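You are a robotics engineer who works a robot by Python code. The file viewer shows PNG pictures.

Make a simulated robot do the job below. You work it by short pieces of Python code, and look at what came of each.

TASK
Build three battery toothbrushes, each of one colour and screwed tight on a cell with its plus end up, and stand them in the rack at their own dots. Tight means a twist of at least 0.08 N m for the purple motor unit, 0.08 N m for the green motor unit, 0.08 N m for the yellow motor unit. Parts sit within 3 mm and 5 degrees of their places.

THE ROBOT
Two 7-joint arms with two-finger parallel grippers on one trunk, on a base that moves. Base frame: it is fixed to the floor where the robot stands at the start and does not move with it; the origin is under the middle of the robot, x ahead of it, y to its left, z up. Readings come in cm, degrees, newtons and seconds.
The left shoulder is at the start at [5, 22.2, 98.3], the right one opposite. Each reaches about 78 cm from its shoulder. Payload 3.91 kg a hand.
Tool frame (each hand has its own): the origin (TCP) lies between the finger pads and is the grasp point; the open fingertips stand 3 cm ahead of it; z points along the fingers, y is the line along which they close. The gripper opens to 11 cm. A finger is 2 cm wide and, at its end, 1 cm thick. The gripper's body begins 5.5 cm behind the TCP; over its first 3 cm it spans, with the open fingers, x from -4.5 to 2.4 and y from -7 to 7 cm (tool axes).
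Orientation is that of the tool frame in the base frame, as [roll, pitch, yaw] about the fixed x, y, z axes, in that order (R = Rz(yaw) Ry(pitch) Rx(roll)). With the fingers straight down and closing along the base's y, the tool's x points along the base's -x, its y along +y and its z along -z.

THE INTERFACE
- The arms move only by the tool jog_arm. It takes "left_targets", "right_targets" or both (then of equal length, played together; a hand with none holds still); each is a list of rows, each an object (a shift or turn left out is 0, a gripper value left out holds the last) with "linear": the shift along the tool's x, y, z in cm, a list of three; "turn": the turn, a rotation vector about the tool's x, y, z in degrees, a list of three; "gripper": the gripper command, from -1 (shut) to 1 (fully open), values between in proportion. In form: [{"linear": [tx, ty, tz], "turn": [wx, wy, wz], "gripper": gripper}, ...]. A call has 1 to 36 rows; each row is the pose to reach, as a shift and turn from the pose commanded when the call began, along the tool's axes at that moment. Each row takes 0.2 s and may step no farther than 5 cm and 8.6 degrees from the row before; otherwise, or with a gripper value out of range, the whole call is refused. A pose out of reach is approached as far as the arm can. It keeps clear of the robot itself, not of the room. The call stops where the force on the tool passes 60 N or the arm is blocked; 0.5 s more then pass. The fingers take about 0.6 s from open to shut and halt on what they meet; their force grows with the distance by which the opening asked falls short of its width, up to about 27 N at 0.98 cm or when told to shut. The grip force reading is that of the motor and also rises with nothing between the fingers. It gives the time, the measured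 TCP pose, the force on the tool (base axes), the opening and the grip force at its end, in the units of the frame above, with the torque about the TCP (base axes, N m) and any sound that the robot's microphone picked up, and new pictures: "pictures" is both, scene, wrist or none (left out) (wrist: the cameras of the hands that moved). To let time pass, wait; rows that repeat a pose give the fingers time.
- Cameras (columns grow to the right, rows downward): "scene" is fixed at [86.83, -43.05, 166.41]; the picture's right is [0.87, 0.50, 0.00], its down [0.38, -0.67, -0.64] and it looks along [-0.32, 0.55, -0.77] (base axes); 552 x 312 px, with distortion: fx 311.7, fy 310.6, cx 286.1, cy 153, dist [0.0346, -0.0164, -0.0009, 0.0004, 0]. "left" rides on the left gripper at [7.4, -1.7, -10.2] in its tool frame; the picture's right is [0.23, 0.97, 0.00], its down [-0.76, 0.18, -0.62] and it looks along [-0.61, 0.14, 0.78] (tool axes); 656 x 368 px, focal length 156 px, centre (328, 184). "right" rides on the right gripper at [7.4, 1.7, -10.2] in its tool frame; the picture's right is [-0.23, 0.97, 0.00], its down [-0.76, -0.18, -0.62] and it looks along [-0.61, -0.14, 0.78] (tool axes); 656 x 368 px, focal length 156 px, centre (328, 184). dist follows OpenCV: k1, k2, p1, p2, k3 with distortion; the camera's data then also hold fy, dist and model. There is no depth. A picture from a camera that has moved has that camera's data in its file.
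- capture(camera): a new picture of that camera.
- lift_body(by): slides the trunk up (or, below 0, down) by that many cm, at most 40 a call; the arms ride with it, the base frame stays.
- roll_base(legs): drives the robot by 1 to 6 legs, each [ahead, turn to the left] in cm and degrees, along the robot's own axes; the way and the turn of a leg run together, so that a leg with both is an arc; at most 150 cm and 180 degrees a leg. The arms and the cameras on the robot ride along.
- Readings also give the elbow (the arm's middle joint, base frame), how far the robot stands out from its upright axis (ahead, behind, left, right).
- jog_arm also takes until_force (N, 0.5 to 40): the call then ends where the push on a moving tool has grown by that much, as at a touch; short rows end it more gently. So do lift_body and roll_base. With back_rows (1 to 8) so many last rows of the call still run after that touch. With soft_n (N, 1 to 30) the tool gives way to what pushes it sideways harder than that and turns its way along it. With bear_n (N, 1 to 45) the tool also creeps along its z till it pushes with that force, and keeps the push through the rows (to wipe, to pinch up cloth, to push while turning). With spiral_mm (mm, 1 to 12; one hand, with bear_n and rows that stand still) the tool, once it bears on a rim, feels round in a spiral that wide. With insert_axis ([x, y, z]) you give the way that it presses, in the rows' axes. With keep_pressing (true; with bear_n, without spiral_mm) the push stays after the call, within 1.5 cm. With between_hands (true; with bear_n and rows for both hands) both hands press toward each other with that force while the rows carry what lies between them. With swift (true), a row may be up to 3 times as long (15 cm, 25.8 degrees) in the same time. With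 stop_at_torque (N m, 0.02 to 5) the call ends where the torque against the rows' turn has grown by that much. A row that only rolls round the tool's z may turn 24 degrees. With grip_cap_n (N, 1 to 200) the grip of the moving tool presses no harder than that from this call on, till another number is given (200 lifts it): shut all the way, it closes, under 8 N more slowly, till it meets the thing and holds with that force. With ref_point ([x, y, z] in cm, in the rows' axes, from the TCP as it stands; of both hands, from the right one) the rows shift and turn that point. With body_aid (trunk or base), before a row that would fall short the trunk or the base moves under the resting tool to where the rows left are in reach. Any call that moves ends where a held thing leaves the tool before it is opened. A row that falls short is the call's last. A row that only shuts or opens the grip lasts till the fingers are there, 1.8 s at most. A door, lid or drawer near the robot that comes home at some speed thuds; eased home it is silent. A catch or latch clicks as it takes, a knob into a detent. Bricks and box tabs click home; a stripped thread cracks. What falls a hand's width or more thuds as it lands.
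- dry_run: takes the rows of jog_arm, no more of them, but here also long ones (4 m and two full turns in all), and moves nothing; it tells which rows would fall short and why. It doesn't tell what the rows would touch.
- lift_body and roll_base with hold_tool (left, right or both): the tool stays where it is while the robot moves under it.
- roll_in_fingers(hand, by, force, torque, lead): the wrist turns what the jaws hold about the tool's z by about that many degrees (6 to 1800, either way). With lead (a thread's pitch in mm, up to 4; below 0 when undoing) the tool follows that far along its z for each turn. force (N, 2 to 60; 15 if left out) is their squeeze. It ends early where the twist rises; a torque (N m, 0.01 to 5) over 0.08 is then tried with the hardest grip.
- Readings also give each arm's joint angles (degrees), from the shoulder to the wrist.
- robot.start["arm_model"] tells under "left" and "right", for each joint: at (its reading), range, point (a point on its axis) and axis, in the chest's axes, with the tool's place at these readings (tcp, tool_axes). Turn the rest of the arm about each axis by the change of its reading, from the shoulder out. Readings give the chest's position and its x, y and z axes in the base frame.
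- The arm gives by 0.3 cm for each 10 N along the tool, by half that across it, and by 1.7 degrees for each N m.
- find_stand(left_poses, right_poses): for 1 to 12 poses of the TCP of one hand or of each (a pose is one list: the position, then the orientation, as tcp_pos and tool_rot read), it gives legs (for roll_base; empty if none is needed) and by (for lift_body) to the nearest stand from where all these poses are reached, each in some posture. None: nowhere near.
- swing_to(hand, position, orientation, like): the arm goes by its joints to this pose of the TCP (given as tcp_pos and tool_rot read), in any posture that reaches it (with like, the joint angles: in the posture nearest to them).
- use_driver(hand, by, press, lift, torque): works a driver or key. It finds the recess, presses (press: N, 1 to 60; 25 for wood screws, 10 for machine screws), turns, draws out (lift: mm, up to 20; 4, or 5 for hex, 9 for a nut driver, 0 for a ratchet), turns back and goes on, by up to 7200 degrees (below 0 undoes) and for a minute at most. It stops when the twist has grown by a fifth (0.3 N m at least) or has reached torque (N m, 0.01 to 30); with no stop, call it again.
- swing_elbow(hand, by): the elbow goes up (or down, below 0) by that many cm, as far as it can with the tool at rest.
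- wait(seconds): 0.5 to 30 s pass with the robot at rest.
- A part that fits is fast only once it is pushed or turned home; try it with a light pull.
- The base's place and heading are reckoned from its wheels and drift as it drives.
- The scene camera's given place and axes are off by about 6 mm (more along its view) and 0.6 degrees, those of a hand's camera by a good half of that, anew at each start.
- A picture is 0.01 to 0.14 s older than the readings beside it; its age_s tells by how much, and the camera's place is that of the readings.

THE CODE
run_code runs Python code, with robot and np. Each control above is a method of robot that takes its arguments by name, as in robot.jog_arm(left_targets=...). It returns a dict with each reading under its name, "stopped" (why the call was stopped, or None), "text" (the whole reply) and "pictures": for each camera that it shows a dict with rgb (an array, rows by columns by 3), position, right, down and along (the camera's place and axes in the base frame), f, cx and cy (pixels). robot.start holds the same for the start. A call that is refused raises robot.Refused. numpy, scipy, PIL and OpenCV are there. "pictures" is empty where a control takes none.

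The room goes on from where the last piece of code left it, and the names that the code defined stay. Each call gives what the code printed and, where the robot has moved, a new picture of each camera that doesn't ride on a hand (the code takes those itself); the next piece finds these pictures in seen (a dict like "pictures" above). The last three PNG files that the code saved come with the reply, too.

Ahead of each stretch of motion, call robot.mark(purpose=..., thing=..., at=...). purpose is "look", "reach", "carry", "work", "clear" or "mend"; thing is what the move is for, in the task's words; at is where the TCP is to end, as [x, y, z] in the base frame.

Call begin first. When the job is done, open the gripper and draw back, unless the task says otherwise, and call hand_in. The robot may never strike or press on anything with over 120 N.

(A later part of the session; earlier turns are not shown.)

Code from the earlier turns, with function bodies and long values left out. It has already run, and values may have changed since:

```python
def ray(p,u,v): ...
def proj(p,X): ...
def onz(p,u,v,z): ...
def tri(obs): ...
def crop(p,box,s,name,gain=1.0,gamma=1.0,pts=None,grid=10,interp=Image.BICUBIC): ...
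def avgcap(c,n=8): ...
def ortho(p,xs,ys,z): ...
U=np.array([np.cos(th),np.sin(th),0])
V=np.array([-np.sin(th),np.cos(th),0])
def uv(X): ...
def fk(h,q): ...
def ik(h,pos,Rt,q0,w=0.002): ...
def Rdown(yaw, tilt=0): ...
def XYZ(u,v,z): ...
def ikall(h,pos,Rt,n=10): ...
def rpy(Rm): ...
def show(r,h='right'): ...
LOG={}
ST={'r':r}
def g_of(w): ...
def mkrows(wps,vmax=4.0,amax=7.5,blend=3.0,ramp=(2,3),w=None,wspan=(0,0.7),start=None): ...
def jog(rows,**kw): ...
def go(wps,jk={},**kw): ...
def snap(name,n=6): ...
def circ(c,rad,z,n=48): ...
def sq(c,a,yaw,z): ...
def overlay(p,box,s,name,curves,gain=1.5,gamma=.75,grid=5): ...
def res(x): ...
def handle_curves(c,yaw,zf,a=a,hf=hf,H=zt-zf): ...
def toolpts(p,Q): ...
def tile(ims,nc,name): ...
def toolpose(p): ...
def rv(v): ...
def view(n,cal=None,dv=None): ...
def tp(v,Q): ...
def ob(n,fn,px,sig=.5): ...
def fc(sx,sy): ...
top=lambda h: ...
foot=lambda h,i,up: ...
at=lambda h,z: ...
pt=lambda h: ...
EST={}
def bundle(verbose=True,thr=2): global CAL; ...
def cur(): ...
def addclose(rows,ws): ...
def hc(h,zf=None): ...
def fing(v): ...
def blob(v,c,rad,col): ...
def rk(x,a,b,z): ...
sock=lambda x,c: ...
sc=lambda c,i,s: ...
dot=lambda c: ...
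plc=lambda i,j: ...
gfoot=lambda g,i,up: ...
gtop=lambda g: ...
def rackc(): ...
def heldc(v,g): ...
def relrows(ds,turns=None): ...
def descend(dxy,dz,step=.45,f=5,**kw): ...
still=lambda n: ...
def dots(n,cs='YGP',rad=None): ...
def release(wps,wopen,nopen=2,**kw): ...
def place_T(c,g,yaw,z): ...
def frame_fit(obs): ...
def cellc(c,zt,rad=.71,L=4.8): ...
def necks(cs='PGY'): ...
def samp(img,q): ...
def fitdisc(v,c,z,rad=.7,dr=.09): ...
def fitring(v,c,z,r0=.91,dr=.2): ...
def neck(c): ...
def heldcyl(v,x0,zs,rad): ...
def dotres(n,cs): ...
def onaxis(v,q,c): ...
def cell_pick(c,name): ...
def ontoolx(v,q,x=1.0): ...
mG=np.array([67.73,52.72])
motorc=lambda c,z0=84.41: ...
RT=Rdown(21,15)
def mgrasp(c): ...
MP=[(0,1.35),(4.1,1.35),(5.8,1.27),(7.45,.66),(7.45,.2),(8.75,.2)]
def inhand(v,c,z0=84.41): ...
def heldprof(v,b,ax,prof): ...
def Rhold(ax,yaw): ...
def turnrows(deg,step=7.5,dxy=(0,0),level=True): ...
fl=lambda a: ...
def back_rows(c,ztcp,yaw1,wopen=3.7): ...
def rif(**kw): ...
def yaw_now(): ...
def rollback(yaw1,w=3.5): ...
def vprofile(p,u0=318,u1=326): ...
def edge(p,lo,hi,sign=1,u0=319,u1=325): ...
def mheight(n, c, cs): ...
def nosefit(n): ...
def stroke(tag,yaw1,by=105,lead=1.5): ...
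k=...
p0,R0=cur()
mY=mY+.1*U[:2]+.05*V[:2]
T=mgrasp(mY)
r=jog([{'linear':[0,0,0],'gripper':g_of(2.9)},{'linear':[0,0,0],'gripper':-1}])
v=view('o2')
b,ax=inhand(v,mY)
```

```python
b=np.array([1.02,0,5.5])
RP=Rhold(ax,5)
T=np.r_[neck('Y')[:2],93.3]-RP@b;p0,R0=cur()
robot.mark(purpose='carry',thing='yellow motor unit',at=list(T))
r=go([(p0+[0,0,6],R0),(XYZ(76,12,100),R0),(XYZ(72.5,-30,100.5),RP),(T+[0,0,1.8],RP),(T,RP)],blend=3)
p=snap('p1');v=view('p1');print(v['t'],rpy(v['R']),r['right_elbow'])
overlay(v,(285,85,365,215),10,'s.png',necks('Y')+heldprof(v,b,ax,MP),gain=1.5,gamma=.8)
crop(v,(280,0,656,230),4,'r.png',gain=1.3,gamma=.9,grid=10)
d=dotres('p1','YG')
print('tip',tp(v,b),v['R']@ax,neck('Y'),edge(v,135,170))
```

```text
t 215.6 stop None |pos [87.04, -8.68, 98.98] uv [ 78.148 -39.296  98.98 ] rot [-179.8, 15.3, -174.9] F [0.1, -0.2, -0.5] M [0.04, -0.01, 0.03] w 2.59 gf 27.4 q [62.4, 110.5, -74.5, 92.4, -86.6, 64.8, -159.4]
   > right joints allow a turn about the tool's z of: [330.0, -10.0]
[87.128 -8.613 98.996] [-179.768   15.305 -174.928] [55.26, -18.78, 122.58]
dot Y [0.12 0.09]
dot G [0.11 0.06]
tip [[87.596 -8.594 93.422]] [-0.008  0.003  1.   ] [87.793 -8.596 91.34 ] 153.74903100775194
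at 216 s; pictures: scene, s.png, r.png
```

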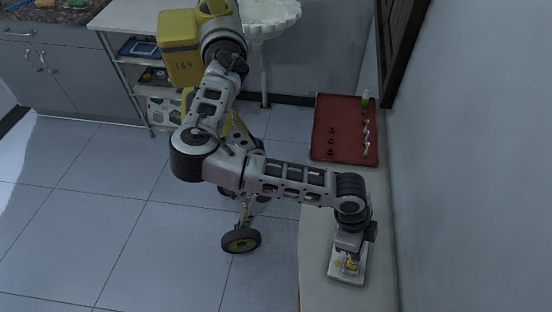

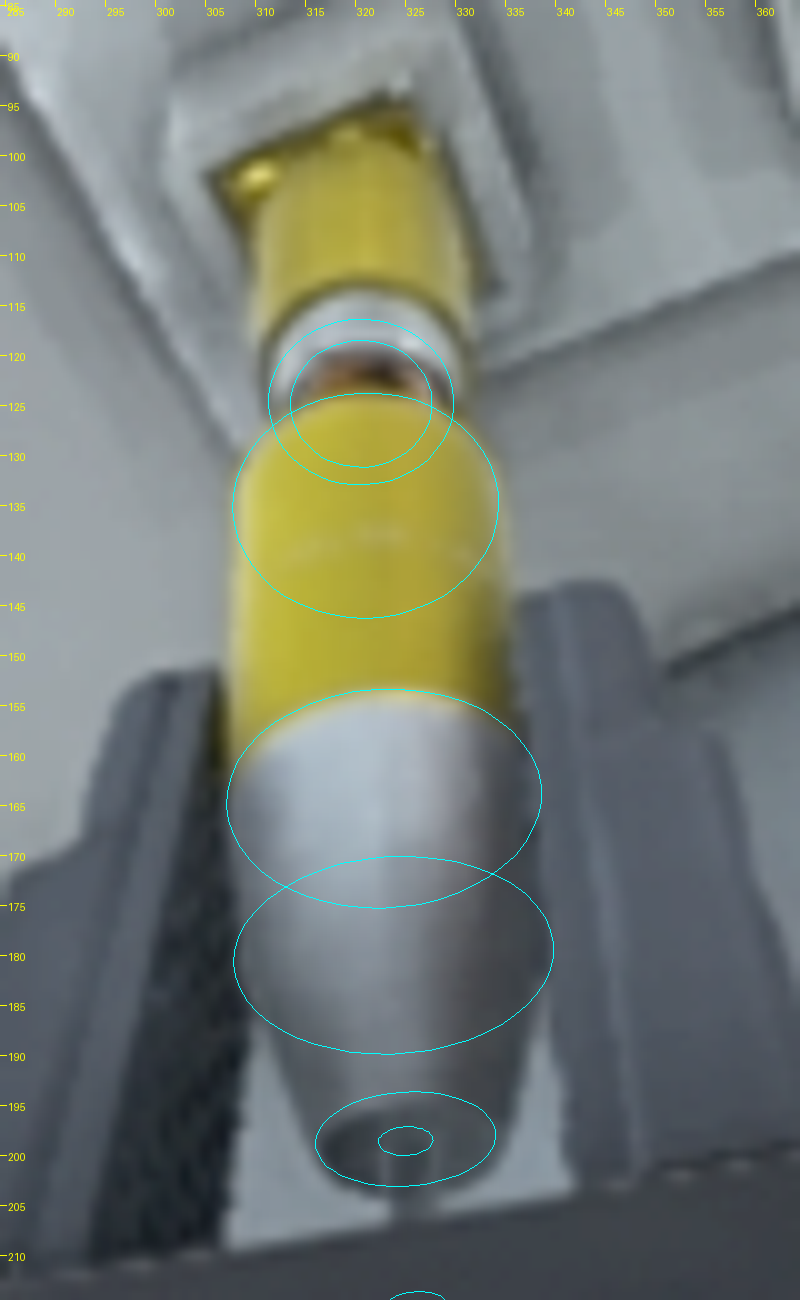

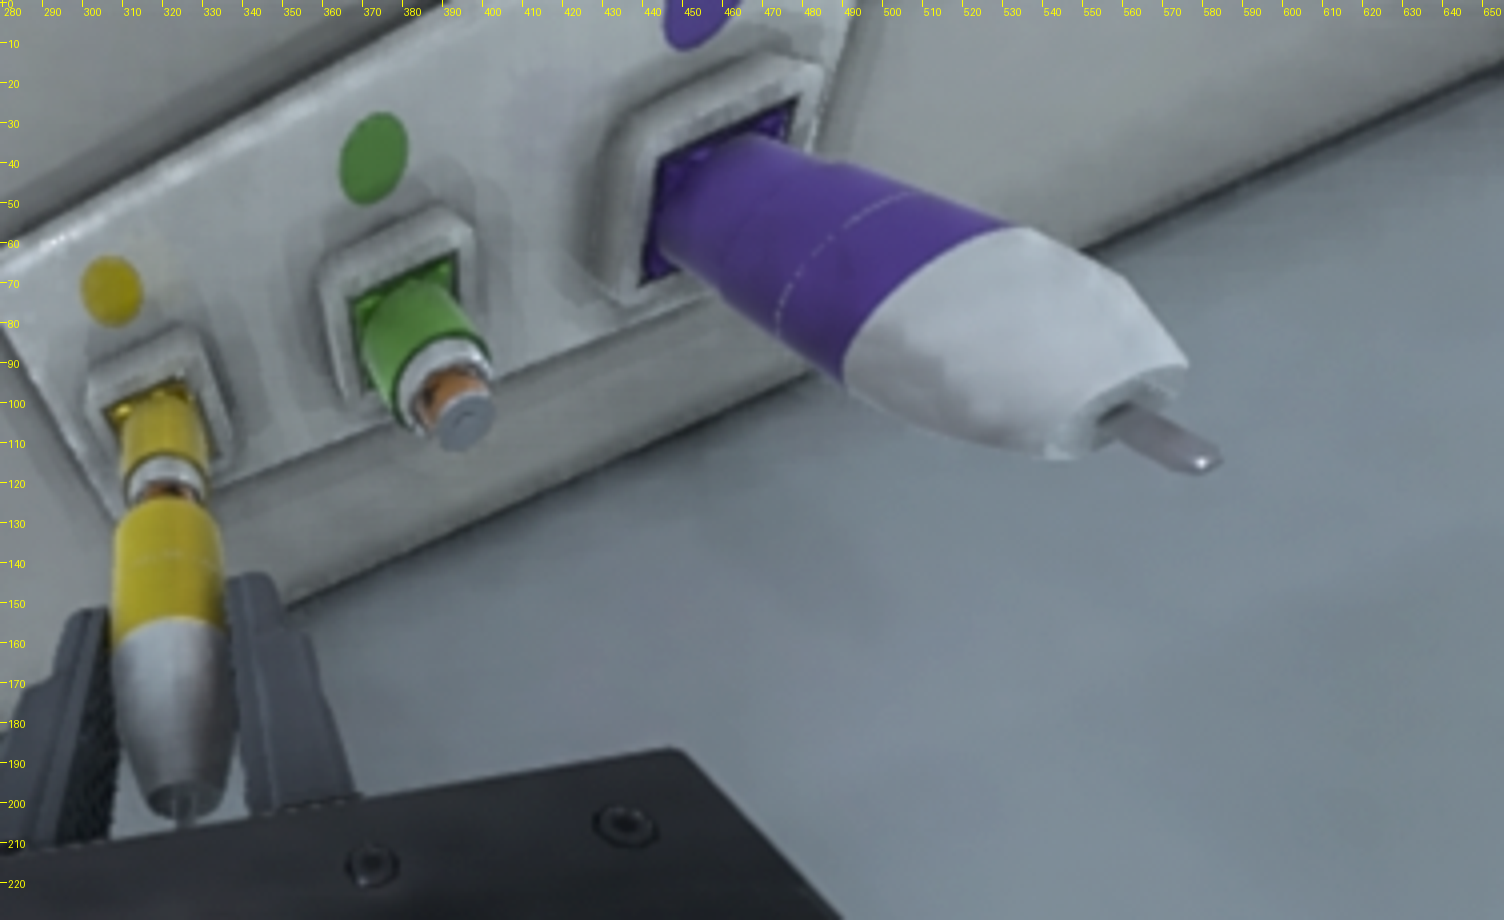

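```python
robot.mark(purpose='carry',thing='yellow motor unit',at=[87.35,-8.6,96.9])
r=descend((.17,.05),2.5,step=.3,f=9)
p=snap('p2');v=view('p2');print(v['t'],rpy(v['R']))
overlay(v,(285,85,365,215),10,'s.png',necks('Y')+heldprof(v,b,ax,MP),gain=1.5,gamma=.8)
d=dotres('p2','YG')
print('tip',tp(v,b),v['R']@ax,neck('Y'),edge(v,135,170))
```

```text
t 217.7 stop None |pos [87.22, -8.59, 96.87] uv [ 78.349 -39.276  96.87 ] rot [-179.8, 15.4, -175.0] F [-1.0, -0.8, 5.4] M [-0.04, 0.06, 0.0] w 2.59 gf 27.3 q [61.3, 109.1, -77.3, 91.4, -86.8, 60.9, -159.1]
   > right joints allow a turn about the tool's z of: [330.0, -10.0]
[87.306 -8.57  96.901] [-179.725   15.375 -174.974]
dot Y [0.1  0.06]
dot G [0.09 0.05]
tip [[87.782 -8.554 91.327]] [-0.009  0.004  1.   ] [87.793 -8.596 91.34 ] 153.80529300567105
at 218 s; pictures: scene, s.png
```

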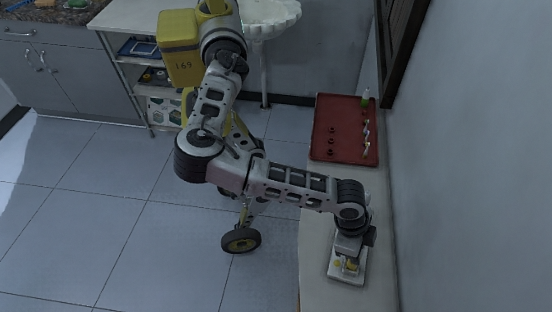

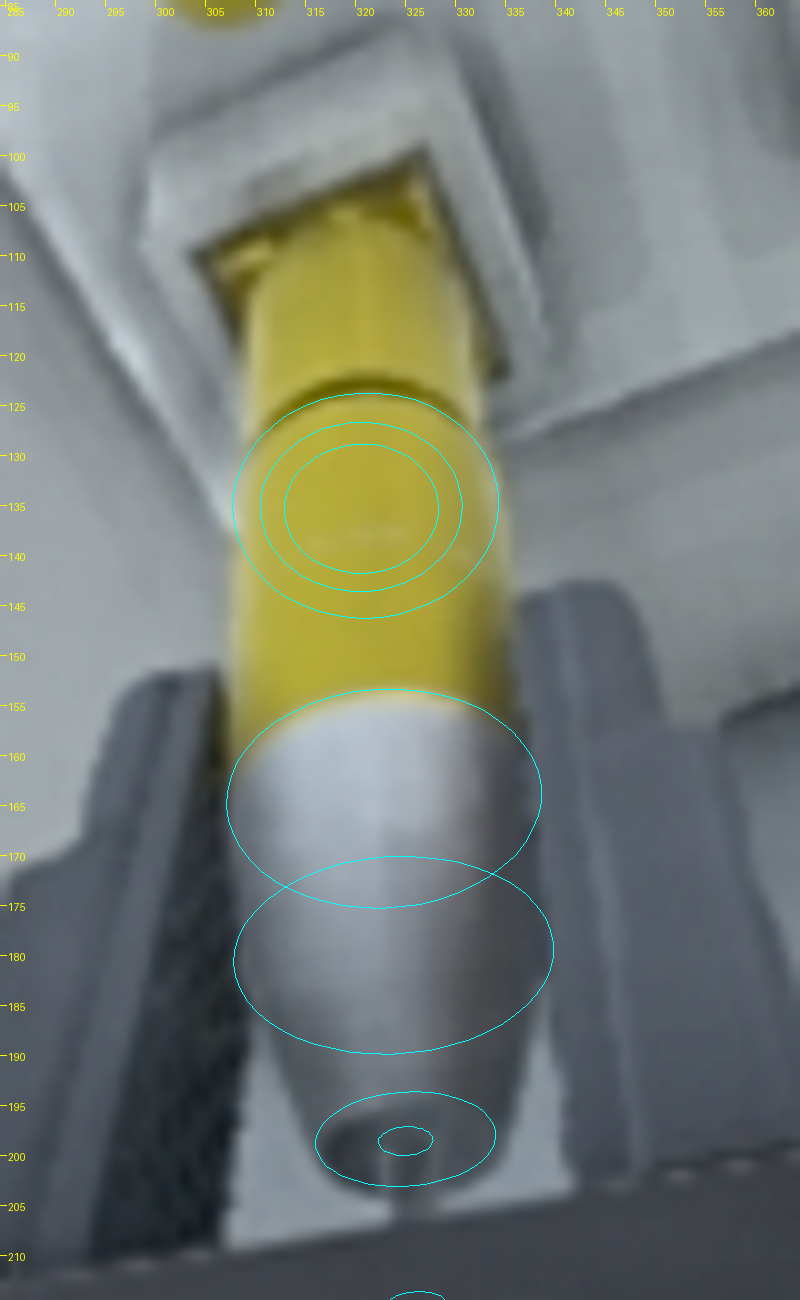

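```python
vv=view('p1');print('purple nose',onaxis(vv,(560.5,102),sock(EST,'P')[:2]+[.1,.06]),'tip',onaxis(vv,(583,115.5),sock(EST,'P')[:2]+[.1,.06]))
robot.mark(purpose='work',thing='yellow motor unit',at=[87.7,-8.2,96.8])
r=jog(turnrows(90,dxy=(0,0)),bear_n=11,insert_axis=fl(-ax),ref_point=fl(b),stop_at_torque=.15)
p=snap('p3',3);v=view('p3');print('tip',tp(v,b),v['R']@ax)
assert r['stopped'] is None
r=jog(back_rows(neck('Y'),96.9,7,3.6))
p=snap('p4',3);v=view('p4');print(v['t'],rpy(v['R']))
d=dotres('p4','YG')
im=[overlay(view('p3'),(285,85,365,215),8,None,[],gain=1.5,gamma=.8),overlay(v,(285,85,365,215),8,None,motorc(sock(EST,'Y')[:2]+d,91.2)+fing(v),gain=1.5,gamma=.8)];tile(im,2,'s.png')
print(edge(v,135,170),nosefit('p4'))
```

```text
purple nose [84.191  6.068 98.305] tip [84.237  6.046 99.669]
t 220.5 stop None |pos [87.65, -8.28, 96.68] uv [ 78.861 -39.141  96.68 ] rot [179.9, 14.8, 94.9] F [0.8, -0.3, 9.2] M [-0.07, -0.05, 0.03] w 2.59 gf 27.1 q [54.8, 95.9, -64.4, 81.9, -98.8, 87.1, -65.4]
   > right joints allow a turn about the tool's z of: [230.0, -100.0]
tip [[87.761 -8.723 91.235]] [-0.001 -0.002  1.   ]
t 225.0 stop None |pos [87.71, -8.55, 96.32] uv [ 78.82  -39.415  96.32 ] rot [179.8, -0.5, -172.9] F [0.0, 0.6, -0.4] M [0.0, 0.02, 0.0] w 3.57 gf 0.1 q [53.1, 98.6, -65.6, 75.3, -81.5, 80.0, -168.5]
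   > right joints allow a turn about the tool's z of: [340.0, 0.0]
[87.715 -8.493 96.331] [ 179.79    -0.526 -172.902]
dot Y [ 0.02 -0.04]
dot G [ 0.01 -0.04]
154.1358411703239 189.72998137802603
at 225 s; pictures: scene, s.png
```

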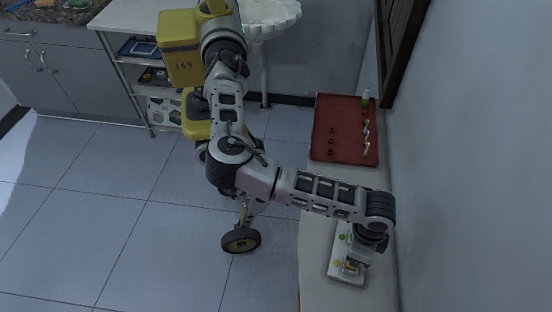

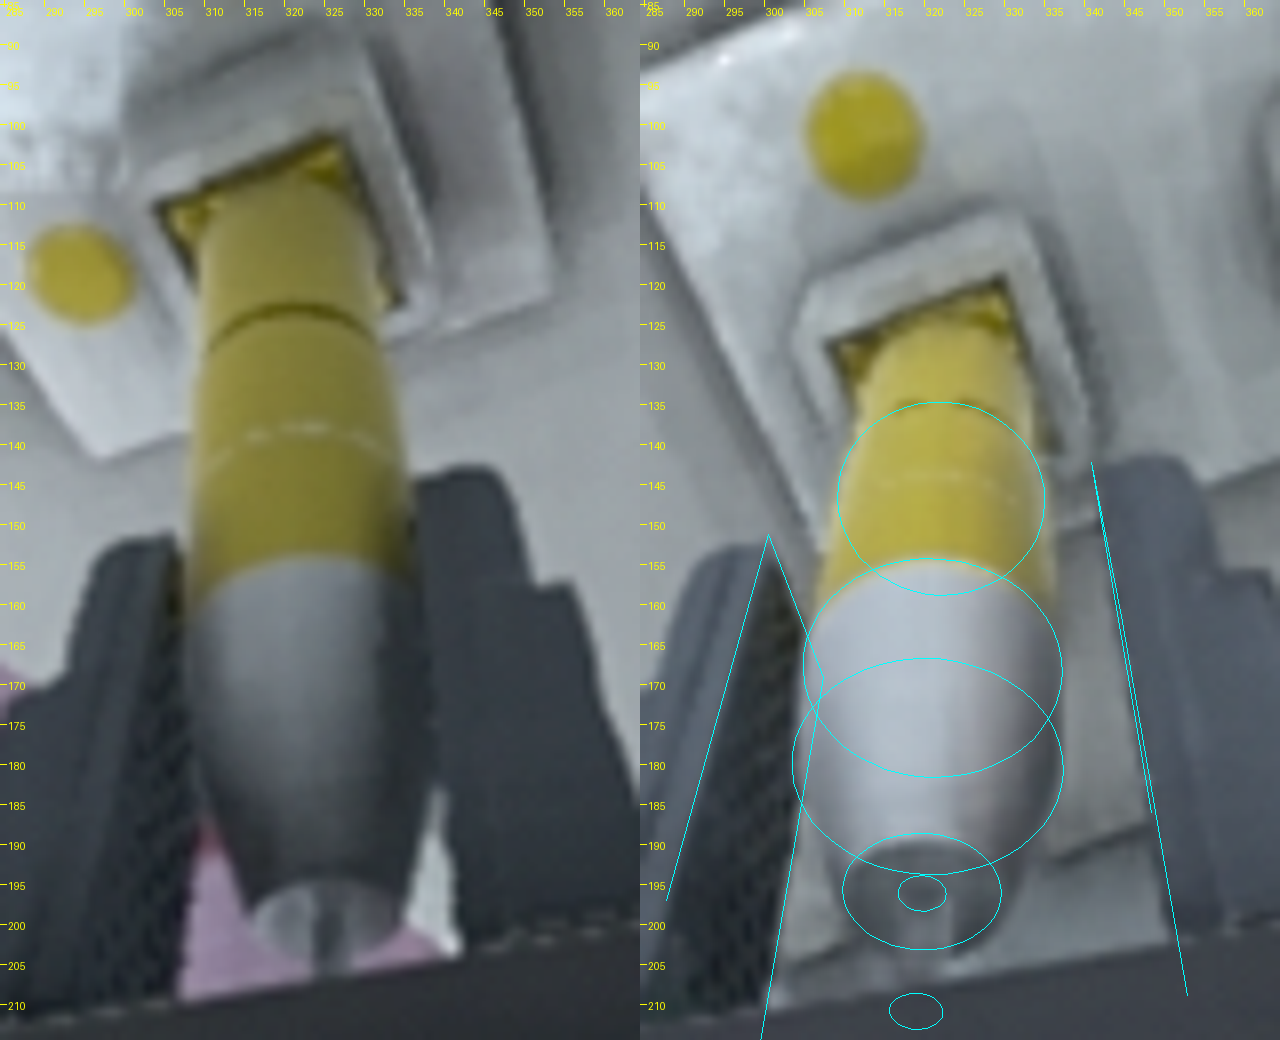

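```python
robot.mark(purpose='work',thing='yellow motor unit',at=[87.75,-8.6,95.9])
rows=relrows([[.03,-.11,0]]);rows[0]['gripper']=g_of(3.2);r=jog(rows)
def isfree(r,by):
    extra=[ln for ln in r['text'].split('\n') if not ln.startswith(('left_','right_','clock','trunk','robot x','stands','chest','pictures','strokes','fingers rolled'))]
    return 'fingers rolled: %d'%by in r['text'] and r['stopped'] is None and not extra
r=rif(by=100,force=12,torque=.12,lead=2)
if isfree(r,100):
    for k in range(3):
        if not stroke('p5_%d'%k,6,by=100,lead=2): break
    tile([crop(view('p5_%d'%k+s),(290,85,355,215),8,None,gain=1.5,gamma=.8,grid=5) for s in 'ab'],2,'s.png')
```

```text
t 225.5 stop None |pos [87.78, -8.5, 96.35] uv [ 78.904 -39.393  96.35 ] rot [179.8, -0.4, -172.9] F [0.9, -0.7, -0.5] M [0.0, 0.0, 0.0] w 3.19 gf 0.2 q [53.1, 98.6, -65.6, 75.0, -81.4, 80.0, -168.8]
   > right joints allow a turn about the tool's z of: [340.0, 0.0]
t 231.8 stop None |pos [87.88, -8.54, 96.44] uv [ 78.983 -39.466  96.44 ] rot [-179.6, -0.3, 87.1] F [0.3, 0.3, 0.0] M [-0.01, 0.0, 0.02] w 4.15 gf 0.1 q [34.0, 100.4, -52.0, 74.8, -76.4, 75.8, -69.6]
   > fingers rolled: 100.0
   > strokes: 2
t 233.1 stop None |pos [87.91, -8.54, 96.47] uv [ 79.011 -39.477  96.47 ] rot [179.8, -0.4, -173.9] F [-0.3, 0.4, -0.3] M [-0.03, -0.01, -0.01] w 3.44 gf 0.0 q [35.1, 99.9, -52.5, 74.5, -77.0, 76.5, -168.6]
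   > right joints allow a turn about the tool's z of: [340.0, 0.0]
t 240.0 stop None |pos [87.82, -8.58, 96.27] uv [ 78.912 -39.482  96.27 ] rot [-179.8, 0.0, 85.8] F [-0.5, 0.8, 0.0] M [-0.01, 0.01, 0.0] w 4.13 gf 0.1 q [19.8, 103.6, -43.1, 75.3, -71.1, 72.3, -69.3]
   > fingers rolled: 100.0
   > strokes: 2
   edges [152.03, 153.97] [187.23, 190.03]
t 241.5 stop None |pos [87.75, -8.75, 96.23] uv [ 78.786 -39.616  96.23 ] rot [179.8, -0.4, -173.6] F [0.2, -1.0, 0.0] M [-0.02, -0.02, 0.01] w 3.52 gf 0.0 q [25.4, 102.3, -46.2, 75.0, -73.1, 74.2, -169.7]
   > right joints allow a turn about the tool's z of: [360.0, 0.0]
t 247.8 stop None |pos [87.86, -8.63, 96.2] uv [ 78.932 -39.543  96.2  ] rot [-179.6, -0.1, 86.1] F [0.0, -1.2, 0.1] M [0.0, 0.0, 0.0] w 4.14 gf 0.0 q [13.6, 105.2, -40.2, 75.2, -67.6, 70.1, -70.5]
   > fingers rolled: 100.0
   > strokes: 2
   edges [153.67, 154.16] [188.75, 189.38]
t 249.2 stop None |pos [87.91, -8.68, 96.16] uv [ 78.96  -39.608  96.16 ] rot [-179.9, -0.4, -173.8] F [-0.1, -0.2, -0.3] M [-0.02, 0.01, 0.02] w 3.52 gf 0.0 q [21.0, 102.9, -43.6, 75.0, -71.9, 72.9, -169.5]
   > right joints allow a turn about the tool's z of: [360.0, 0.0]
t 255.8 stop None |pos [87.71, -8.56, 96.15] uv [ 78.817 -39.424  96.15 ] rot [-179.6, 0.0, 86.2] F [1.1, -0.1, 0.2] M [0.01, -0.04, 0.0] w 4.13 gf 0.0 q [10.8, 105.8, -39.2, 75.0, -66.1, 68.8, -71.2]
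   > fingers rolled: 100.0
   > strokes: 2
   edges [152.26, 153.22] [187.66, 188.69]
at 256 s; pictures: scene, s.png
```

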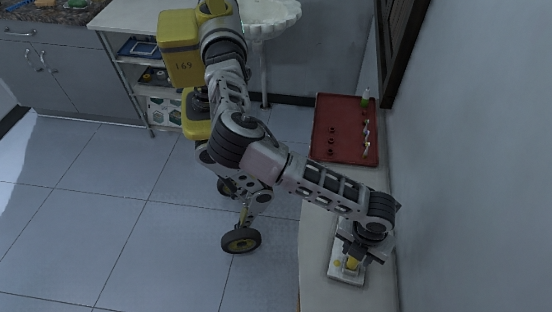

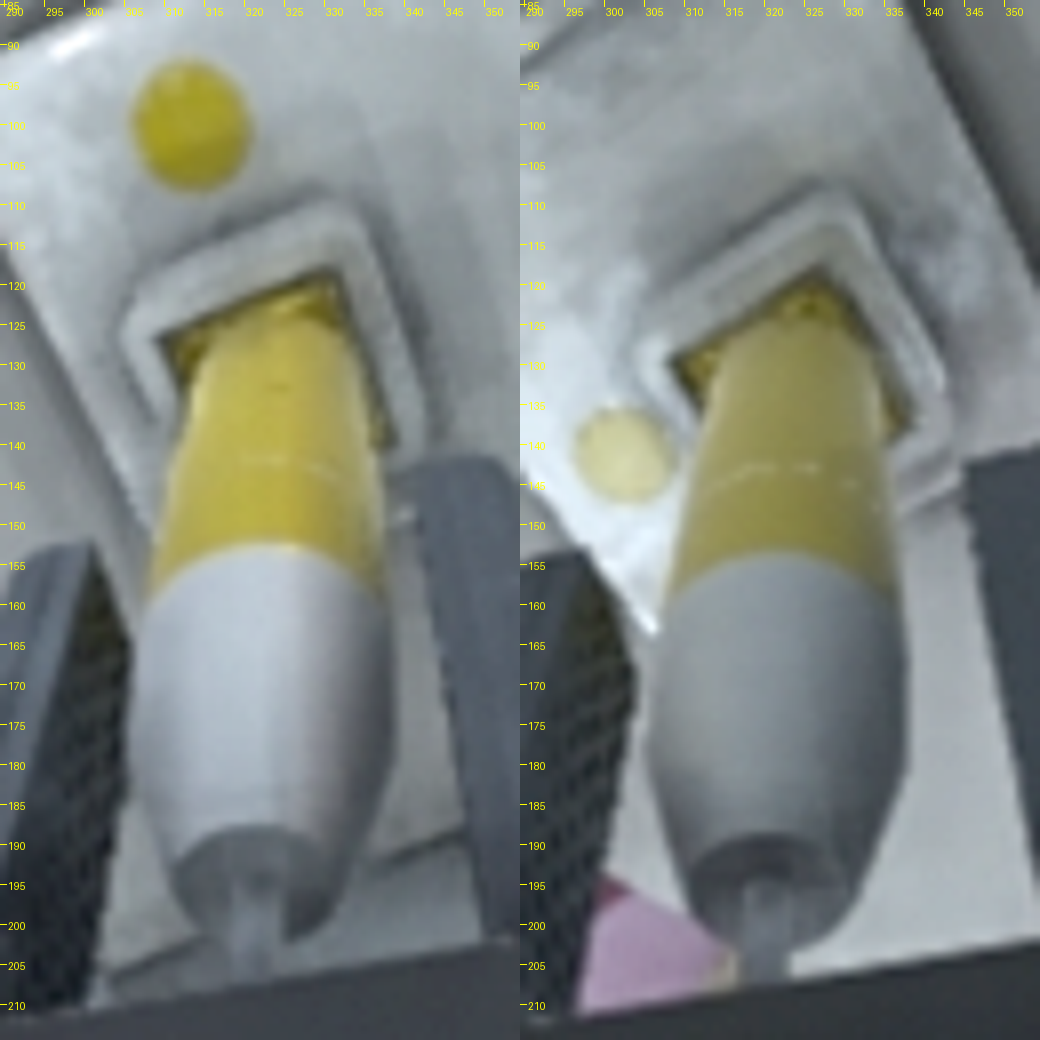

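```python
for k in range(7):
    if not stroke('p6_%d'%k,-2,by=90,lead=2): break
tile([crop(view('p6_%d'%k+s),(290,85,355,215),8,None,gain=1.5,gamma=.8,grid=5) for s in 'ab'],2,'s.png');print(ST['r']['right_elbow'])
```

```text
t 257.1 stop None |pos [87.86, -8.69, 96.09] uv [ 78.91  -39.599  96.09 ] rot [-179.9, -0.3, 177.9] F [0.5, 0.1, -1.1] M [-0.01, -0.01, -0.02] w 3.52 gf 0.1 q [18.8, 103.5, -42.9, 75.2, -70.7, 71.6, -161.4]
   > right joints allow a turn about the tool's z of: [360.0, -10.0]
t 263.6 stop None |pos [87.83, -8.69, 96.06] uv [ 78.882 -39.588  96.06 ] rot [-179.6, -0.2, 87.8] F [0.5, 0.5, -0.1] M [-0.02, 0.01, 0.0] w 4.12 gf 0.1 q [11.0, 105.9, -39.7, 75.2, -65.8, 68.4, -72.8]
   > fingers rolled: 90.0
   > strokes: 2
   edges [152.81, 153.87] [188.13, 189.29]
t 264.8 stop None |pos [87.82, -8.48, 96.1] uv [ 78.948 -39.389  96.1  ] rot [179.9, -0.5, 178.1] F [-0.1, 0.8, 0.0] M [0.01, -0.02, 0.0] w 3.46 gf 0.1 q [18.8, 103.4, -42.9, 75.0, -70.5, 71.7, -161.9]
   > right joints allow a turn about the tool's z of: [360.0, -10.0]
t 271.5 stop None |pos [87.85, -8.47, 96.08] uv [ 78.98 -39.39  96.08] rot [-179.6, -0.1, 87.9] F [-0.6, -0.6, -0.3] M [-0.02, -0.02, 0.02] w 4.13 gf 0.0 q [10.8, 105.7, -39.3, 75.0, -66.0, 68.7, -72.9]
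   > fingers rolled: 90.0
   > strokes: 2
   edges [153.79, 154.17] [189.11, 189.88]
t 272.8 stop None |pos [87.71, -8.73, 96.03] uv [ 78.756 -39.583  96.03 ] rot [-180.0, -0.6, 178.3] F [-0.2, 0.8, 0.2] M [-0.01, -0.02, 0.01] w 3.56 gf 0.1 q [18.5, 103.2, -42.5, 74.8, -70.7, 71.7, -162.0]
   > right joints allow a turn about the tool's z of: [360.0, -10.0]
t 279.2 stop None |pos [87.79, -8.69, 95.95] uv [ 78.845 -39.574  95.95 ] rot [-179.6, 0.0, 88.0] F [-0.5, 0.5, -0.6] M [0.01, 0.01, -0.01] w 4.15 gf 0.0 q [10.7, 105.8, -39.6, 75.2, -66.0, 68.2, -73.0]
   > fingers rolled: 90.0
   > strokes: 2
   edges [152.8, 154.0] [188.13, 189.91]
t 280.4 stop None |pos [87.77, -8.64, 95.93] uv [ 78.844 -39.52   95.93 ] rot [-179.9, -0.4, 178.2] F [0.1, -0.4, -0.1] M [0.02, -0.02, -0.02] w 3.46 gf 0.1 q [18.6, 103.4, -43.0, 75.2, -70.5, 71.3, -161.8]
   > right joints allow a turn about the tool's z of: [360.0, -10.0]
t 287.0 stop None |pos [87.84, -8.61, 95.95] uv [ 78.92  -39.517  95.95 ] rot [-179.8, 0.0, 88.1] F [0.3, 0.0, 0.6] M [0.0, 0.0, -0.04] w 4.18 gf 0.0 q [10.7, 105.7, -39.4, 75.3, -66.2, 68.2, -72.9]
   > fingers rolled: 90.0
   > strokes: 2
   edges [154.04, 154.87] [189.84, 191.06]
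t 288.5 stop None |pos [87.83, -8.76, 95.87] uv [ 78.857 -39.654  95.87 ] rot [180.0, -0.3, 178.3] F [-0.1, -0.6, -0.6] M [0.04, 0.04, -0.01] w 3.46 gf 0.1 q [18.5, 103.1, -42.7, 74.6, -70.6, 71.5, -162.1]
   > right joints allow a turn about the tool's z of: [360.0, -10.0]
t 299.9 stop the twist at the wrist rose to the torque asked for |pos [87.95, -8.62, 95.91] uv [ 79.019 -39.566  95.91 ] rot [180.0, -0.3, 153.2] F [0.6, 0.0, 0.7] M [0.0, -0.02, -0.01] w 4.14 gf 0.0 q [16.6, 103.8, -42.0, 75.0, -69.3, 70.5, -137.3]
   > fingers rolled: 32.0
   > strokes: 2
   > stopped: the twist at the wrist rose to the torque asked for
   edges [152.98, 153.45] [188.52, 188.85]
[60.82, -14.26, 124.13]
at 300 s; pictures: scene, s.png
```

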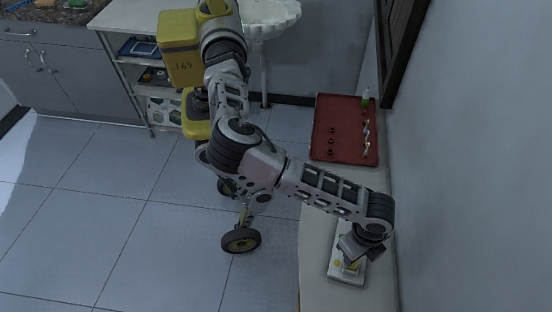

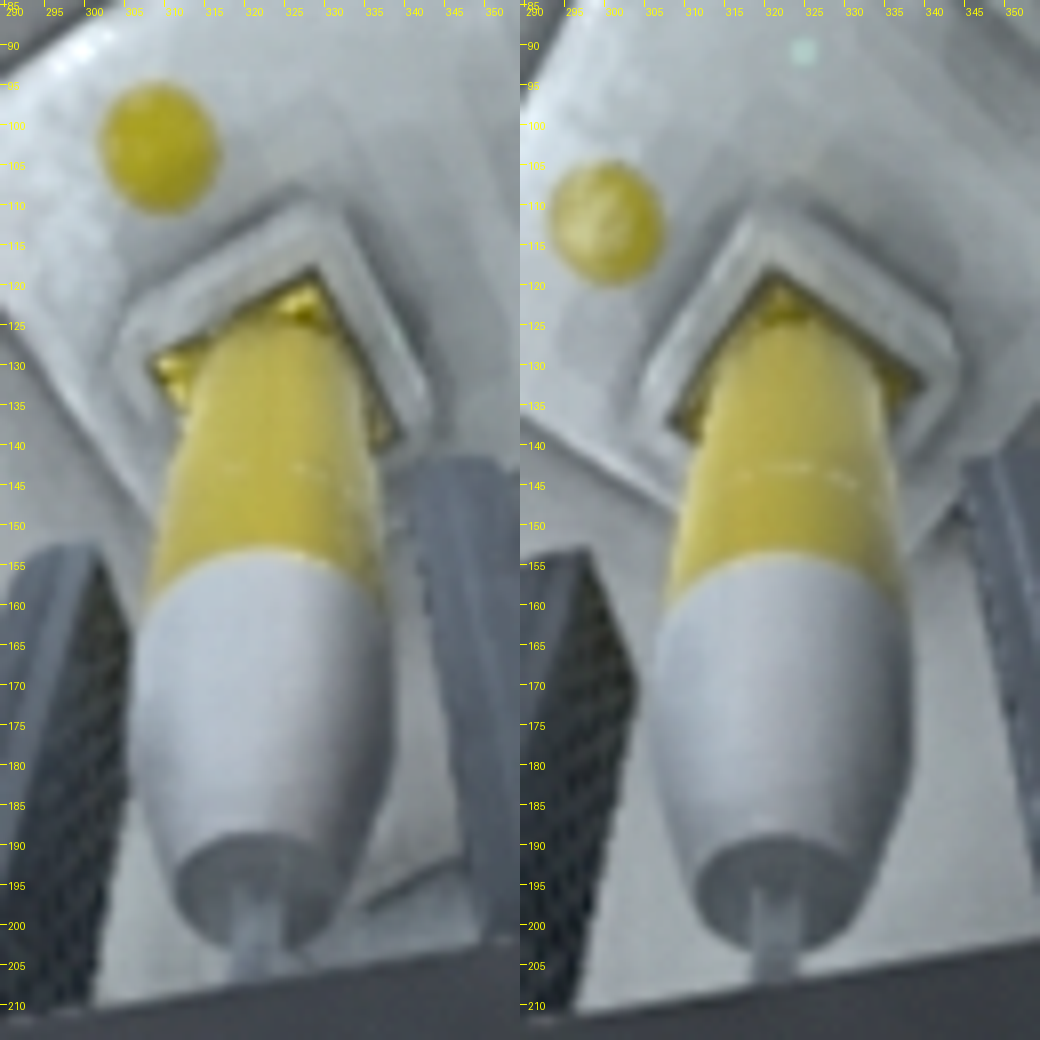

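```python
p0,R0=cur()
robot.mark(purpose='clear',thing='yellow motor unit',at=list(p0+[0,0,8]))
r=go([(p0+[0,0,8],R0)],ramp=(2,0),w=3.7)
p=snap('q0',3)
mG=np.array([67.73,52.72])+.07*U[:2]+.07*V[:2]
T=mgrasp(mG)-7*RT[:,2];p0,R0=cur()
robot.mark(purpose='reach',thing='green motor unit',at=list(T))
r=go([(XYZ(75,-15,104.5),Rdown(0,9)),(XYZ(77,15,100),RT),(T,RT)],blend=8,ramp=(1,3));print(r['right_elbow'])
p=snap('q1');v=view('q1');print(v['t'],rpy(v['R']))
overlay(v,(250,95,430,205),8,'s.png',motorc(mG)+fing(v),gain=1.5,gamma=.8)
crop(v,(0,0,656,368),2,'l.png',gain=1.4,gamma=0.8,grid=50)
```

```text
t 301.0 stop None |pos [87.85, -8.79, 103.88] uv [ 78.865 -39.689 103.88 ] rot [180.0, -0.3, 153.2] F [0.5, -0.2, 1.0] M [-0.02, 0.02, 0.0] w 3.75 gf 0.0 q [17.9, 109.5, -34.8, 74.0, -67.3, 80.8, -138.3]
   > right joints allow a turn about the tool's z of: [360.0, -30.0]
t 306.8 stop None |pos [65.59, 52.16, 96.9] uv [79.926 25.19  96.9  ] rot [-180.0, 14.9, -159.0] F [0.4, 0.2, 0.7] M [0.03, 0.0, 0.01] w 3.75 gf 0.0 q [82.3, 15.4, -84.1, 81.6, -112.7, 91.7, -94.4]
   > right joints allow a turn about the tool's z of: [290.0, -80.0]
[68.0, 22.51, 113.87]
[65.545 52.128 96.907] [-179.936   14.801 -158.996]
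at 307 s; pictures: scene, s.png, l.png
```

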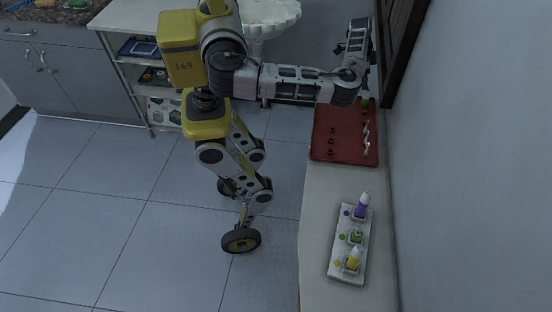

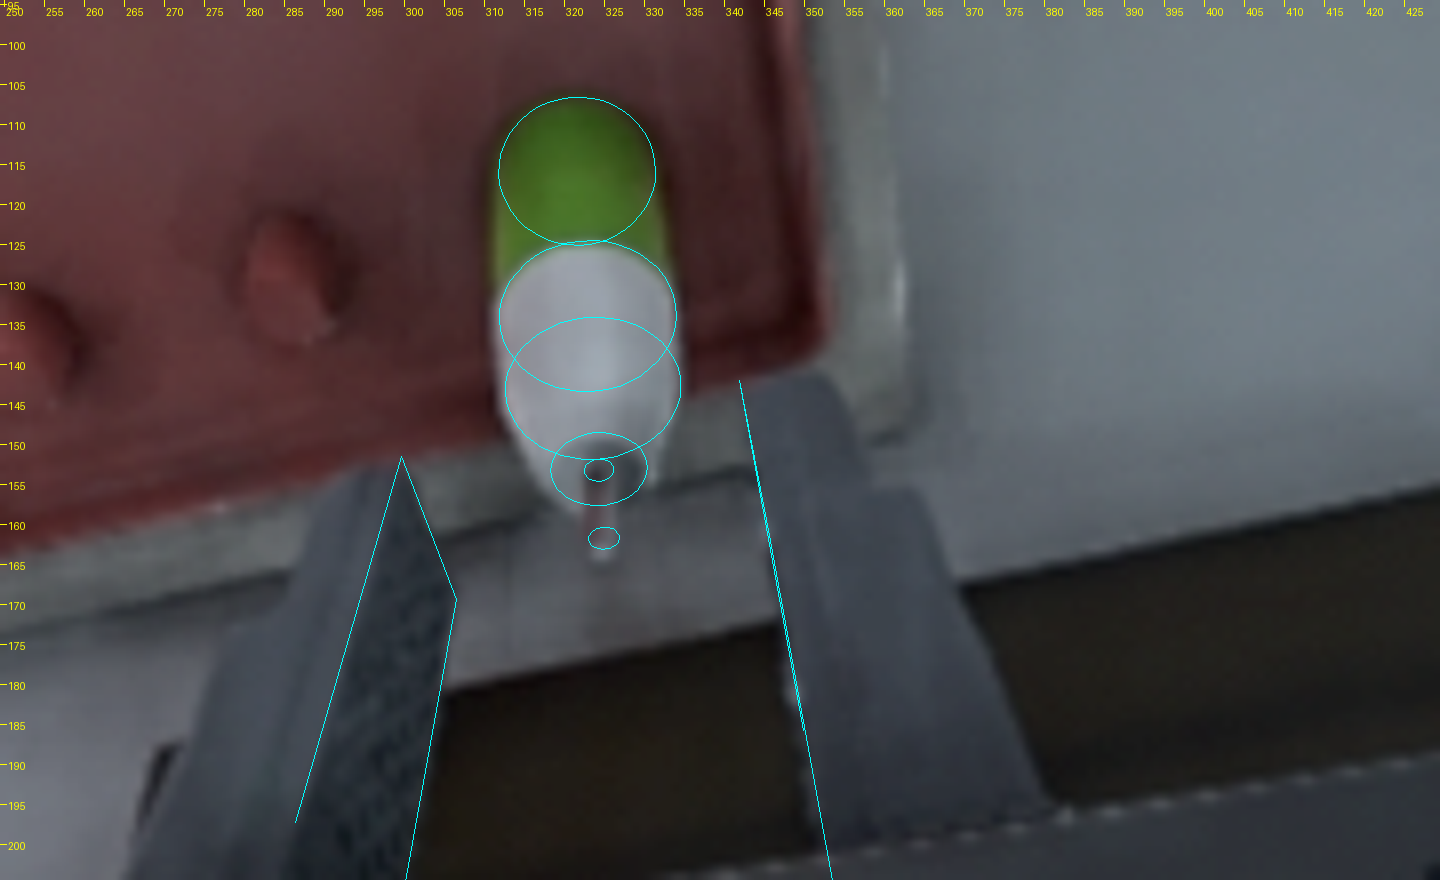

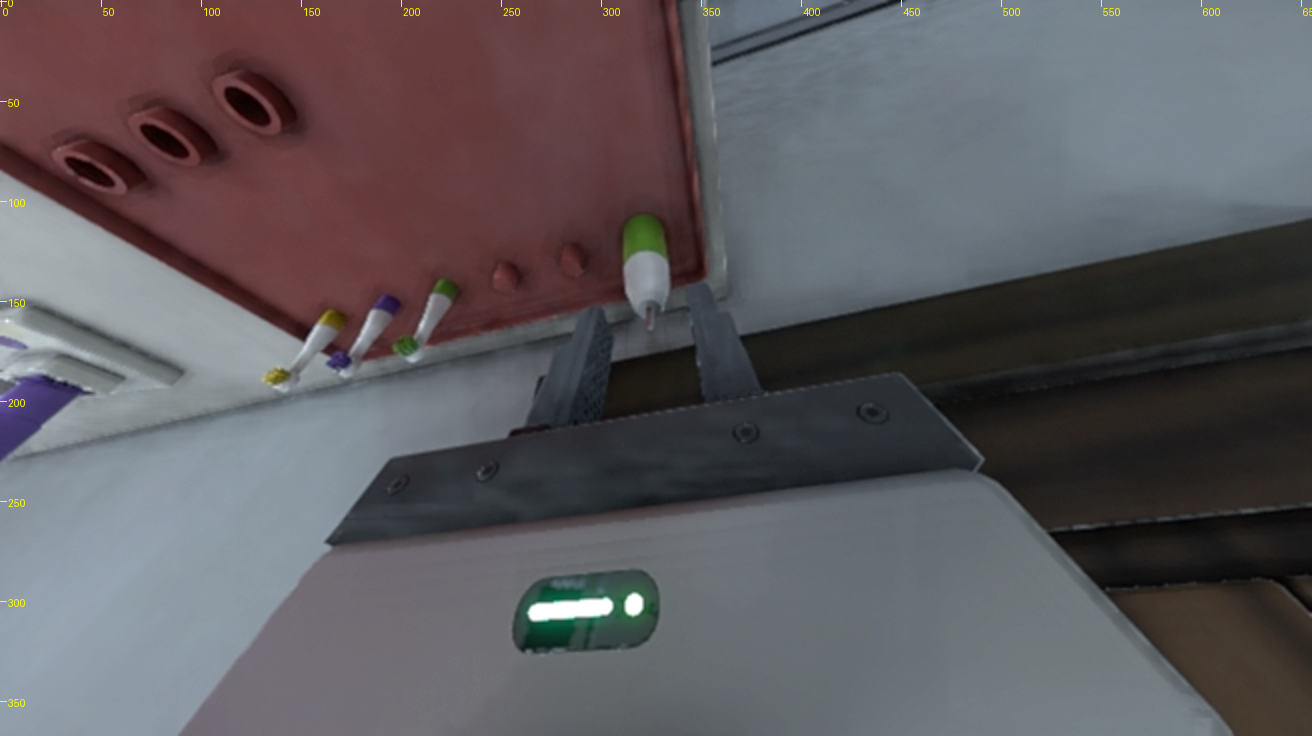

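```python
T=mgrasp(mG)
robot.mark(purpose='reach',thing='green motor unit',at=list(T))
r=go([(T,RT)],vmax=1.2,ramp=(0,1),jk=dict(until_force=6))
assert r['stopped'] is None
r=jog([{'linear':[0,0,0],'gripper':g_of(2.9)},{'linear':[0,0,0],'gripper':-1}])
p=snap('q2');v=view('q2');print(v['t'],rpy(v['R']))
b,ax=inhand(v,mG);e=edge(v,135,170);print(b,ax,e)
b=np.array([1.02-(e-153.8)*.095+(b[2]-5.5)*.45,0,b[2]]);print(b)
assert 2.45<r['right_gripper_width']<2.75 and abs(b[0]-1.1)<.35
RP=Rhold(ax,13)
T=np.r_[neck('G')[:2],93.3]-RP@b;p0,R0=cur()
robot.mark(purpose='carry',thing='green motor unit',at=list(T))
r=go([(p0+[0,0,6],R0),(XYZ(76,15,100),R0),(XYZ(72.5,-31,100.5),RP),(T+[0,0,1.8],RP),(T,RP)],blend=3)
p=snap('q3');v=view('q3');print(v['t'],rpy(v['R']),r['right_elbow'])
overlay(v,(285,85,365,215),10,'s.png',necks('G')+heldprof(v,b,ax,MP),gain=1.5,gamma=.8)
crop(v,(180,20,520,230),4,'r.png',gain=1.3,gamma=.9,grid=10)
d=dotres('q3','YGP')
print('tip',tp(v,b),v['R']@ax,sock(EST,'G')[:2]+d,edge(v,135,170))
```

```text
t 310.0 stop None |pos [67.48, 52.72, 89.85] uv [81.891 25.036 89.85 ] rot [-180.0, 14.9, -159.0] F [-0.2, 0.7, -0.3] M [-0.03, 0.01, 0.01] w 3.75 gf 0.1 q [76.6, 14.1, -87.9, 74.0, -117.1, 83.0, -97.7]
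   > right joints allow a turn about the tool's z of: [290.0, -80.0]
t 311.0 stop None |pos [67.43, 52.69, 89.84] uv [81.834 25.026 89.84 ] rot [179.9, 15.3, -159.1] F [0.2, 0.5, 0.3] M [0.02, -0.03, -0.02] w 2.57 gf 26.5 q [76.5, 14.2, -88.1, 74.5, -117.4, 82.9, -97.3]
   > right joints allow a turn about the tool's z of: [290.0, -80.0]
[67.461 52.814 89.873] [ 179.881   15.287 -159.081]
[1.163 0.    5.345] [-0.264  0.    -0.965] 152.73558897243106
[1.051 0.    5.345]
t 315.7 stop None |pos [85.63, -1.31, 98.51] uv [ 79.473 -31.91   98.51 ] rot [-179.7, 15.3, -167.0] F [-0.7, 0.3, -0.2] M [-0.03, 0.02, 0.02] w 2.57 gf 26.9 q [76.4, 105.8, -81.2, 101.4, -94.1, 71.3, -154.2]
   > right joints allow a turn about the tool's z of: [320.0, -10.0]
[85.71  -1.334 98.595] [-179.702   15.264 -167.044] [56.98, -18.37, 119.33]
dot Y [0.06 0.05]
dot G [0.05 0.03]
dot P [ 0.05 -0.01]
tip [[86.1   -1.273 93.162]] [-0.001  0.005  1.   ] [85.998 -1.284] 152.76995305164323
at 316 s; pictures: scene, s.png, r.png
```

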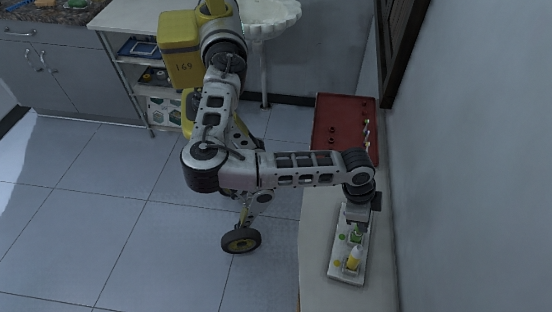

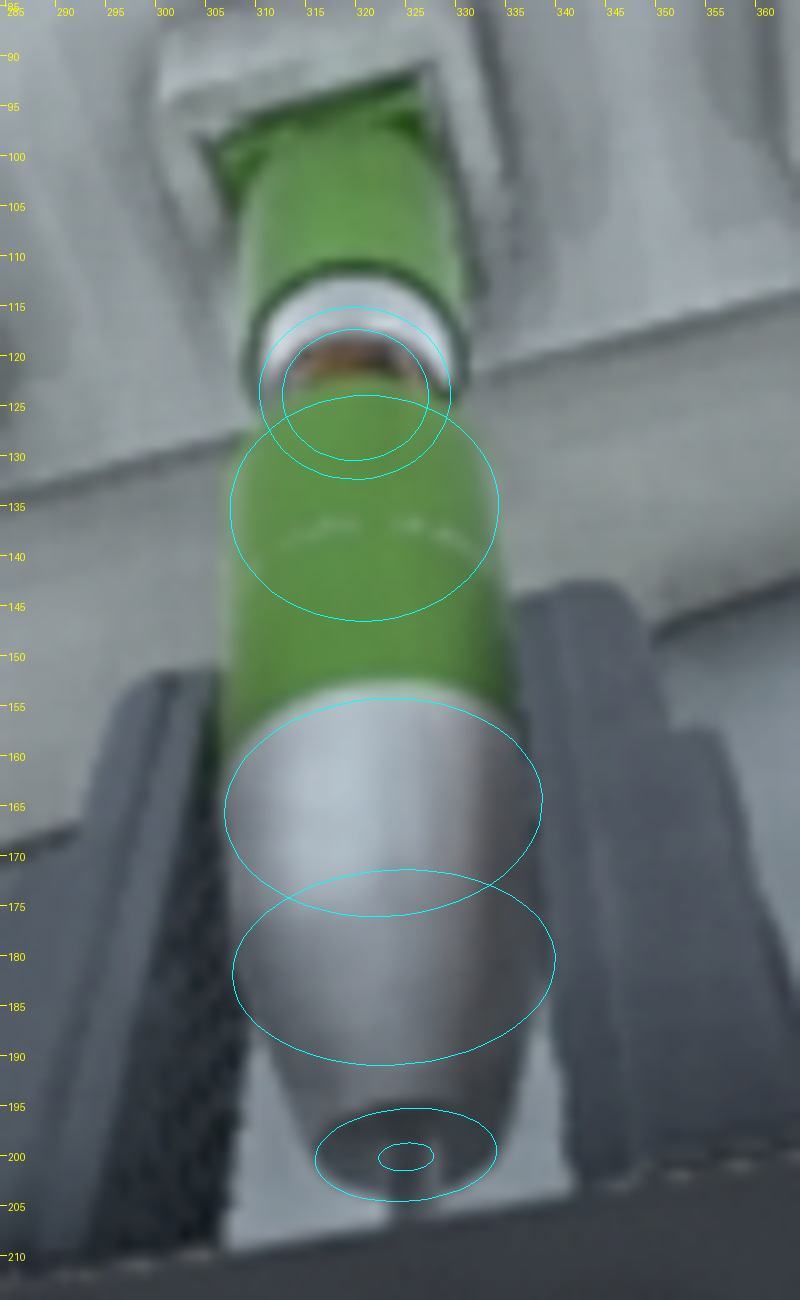

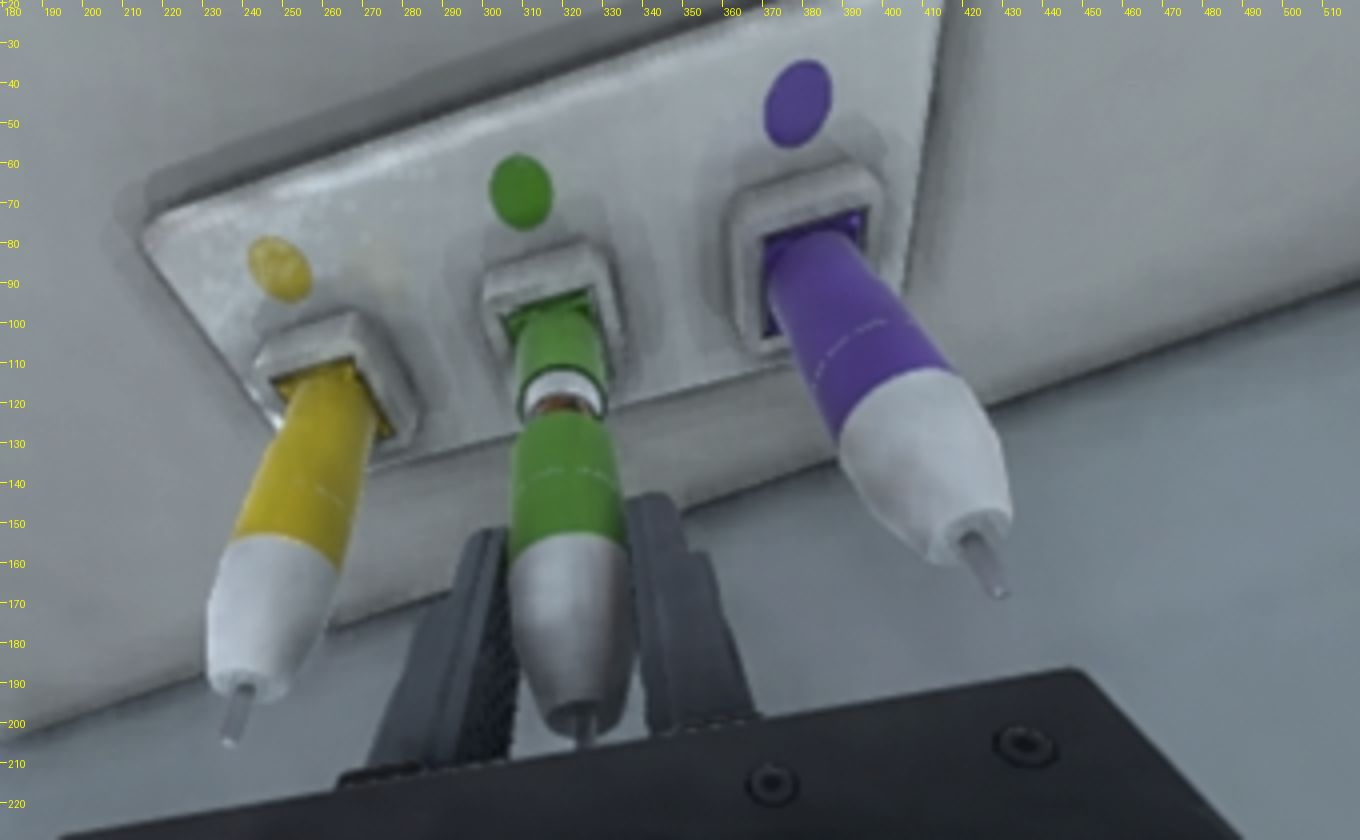

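```python
b=np.array([1.23,0,5.36])
robot.mark(purpose='carry',thing='green motor unit',at=[85.75,-1.35,96.7])
r=descend((.06,-.02),2.15,step=.3,f=9)
p=snap('q4');v=view('q4');print(v['t'],rpy(v['R']))
overlay(v,(285,85,365,215),10,'s.png',necks('G')+heldprof(v,b,ax,MP),gain=1.5,gamma=.8)
d=dotres('q4','YGP')
print('tip',tp(v,b),v['R']@ax,sock(EST,'G')[:2]+d,edge(v,135,170))
```

```text
t 317.5 stop None |pos [85.63, -1.37, 96.81] uv [ 79.452 -31.966  96.81 ] rot [180.0, 15.3, -167.1] F [-0.5, 1.3, 3.8] M [0.07, -0.02, 0.01] w 2.57 gf 27.1 q [74.9, 105.7, -83.6, 101.2, -94.3, 67.4, -153.9]
   > right joints allow a turn about the tool's z of: [320.0, -10.0]
[85.735 -1.322 96.816] [-179.99    15.293 -167.113]
dot Y [0.12 0.1 ]
dot G [0.12 0.1 ]
dot P [0.13 0.1 ]
tip [[85.957 -1.273 91.321]] [-0.  0.  1.] [86.07  -1.207] 152.72574850299404
at 318 s; pictures: scene, s.png
```

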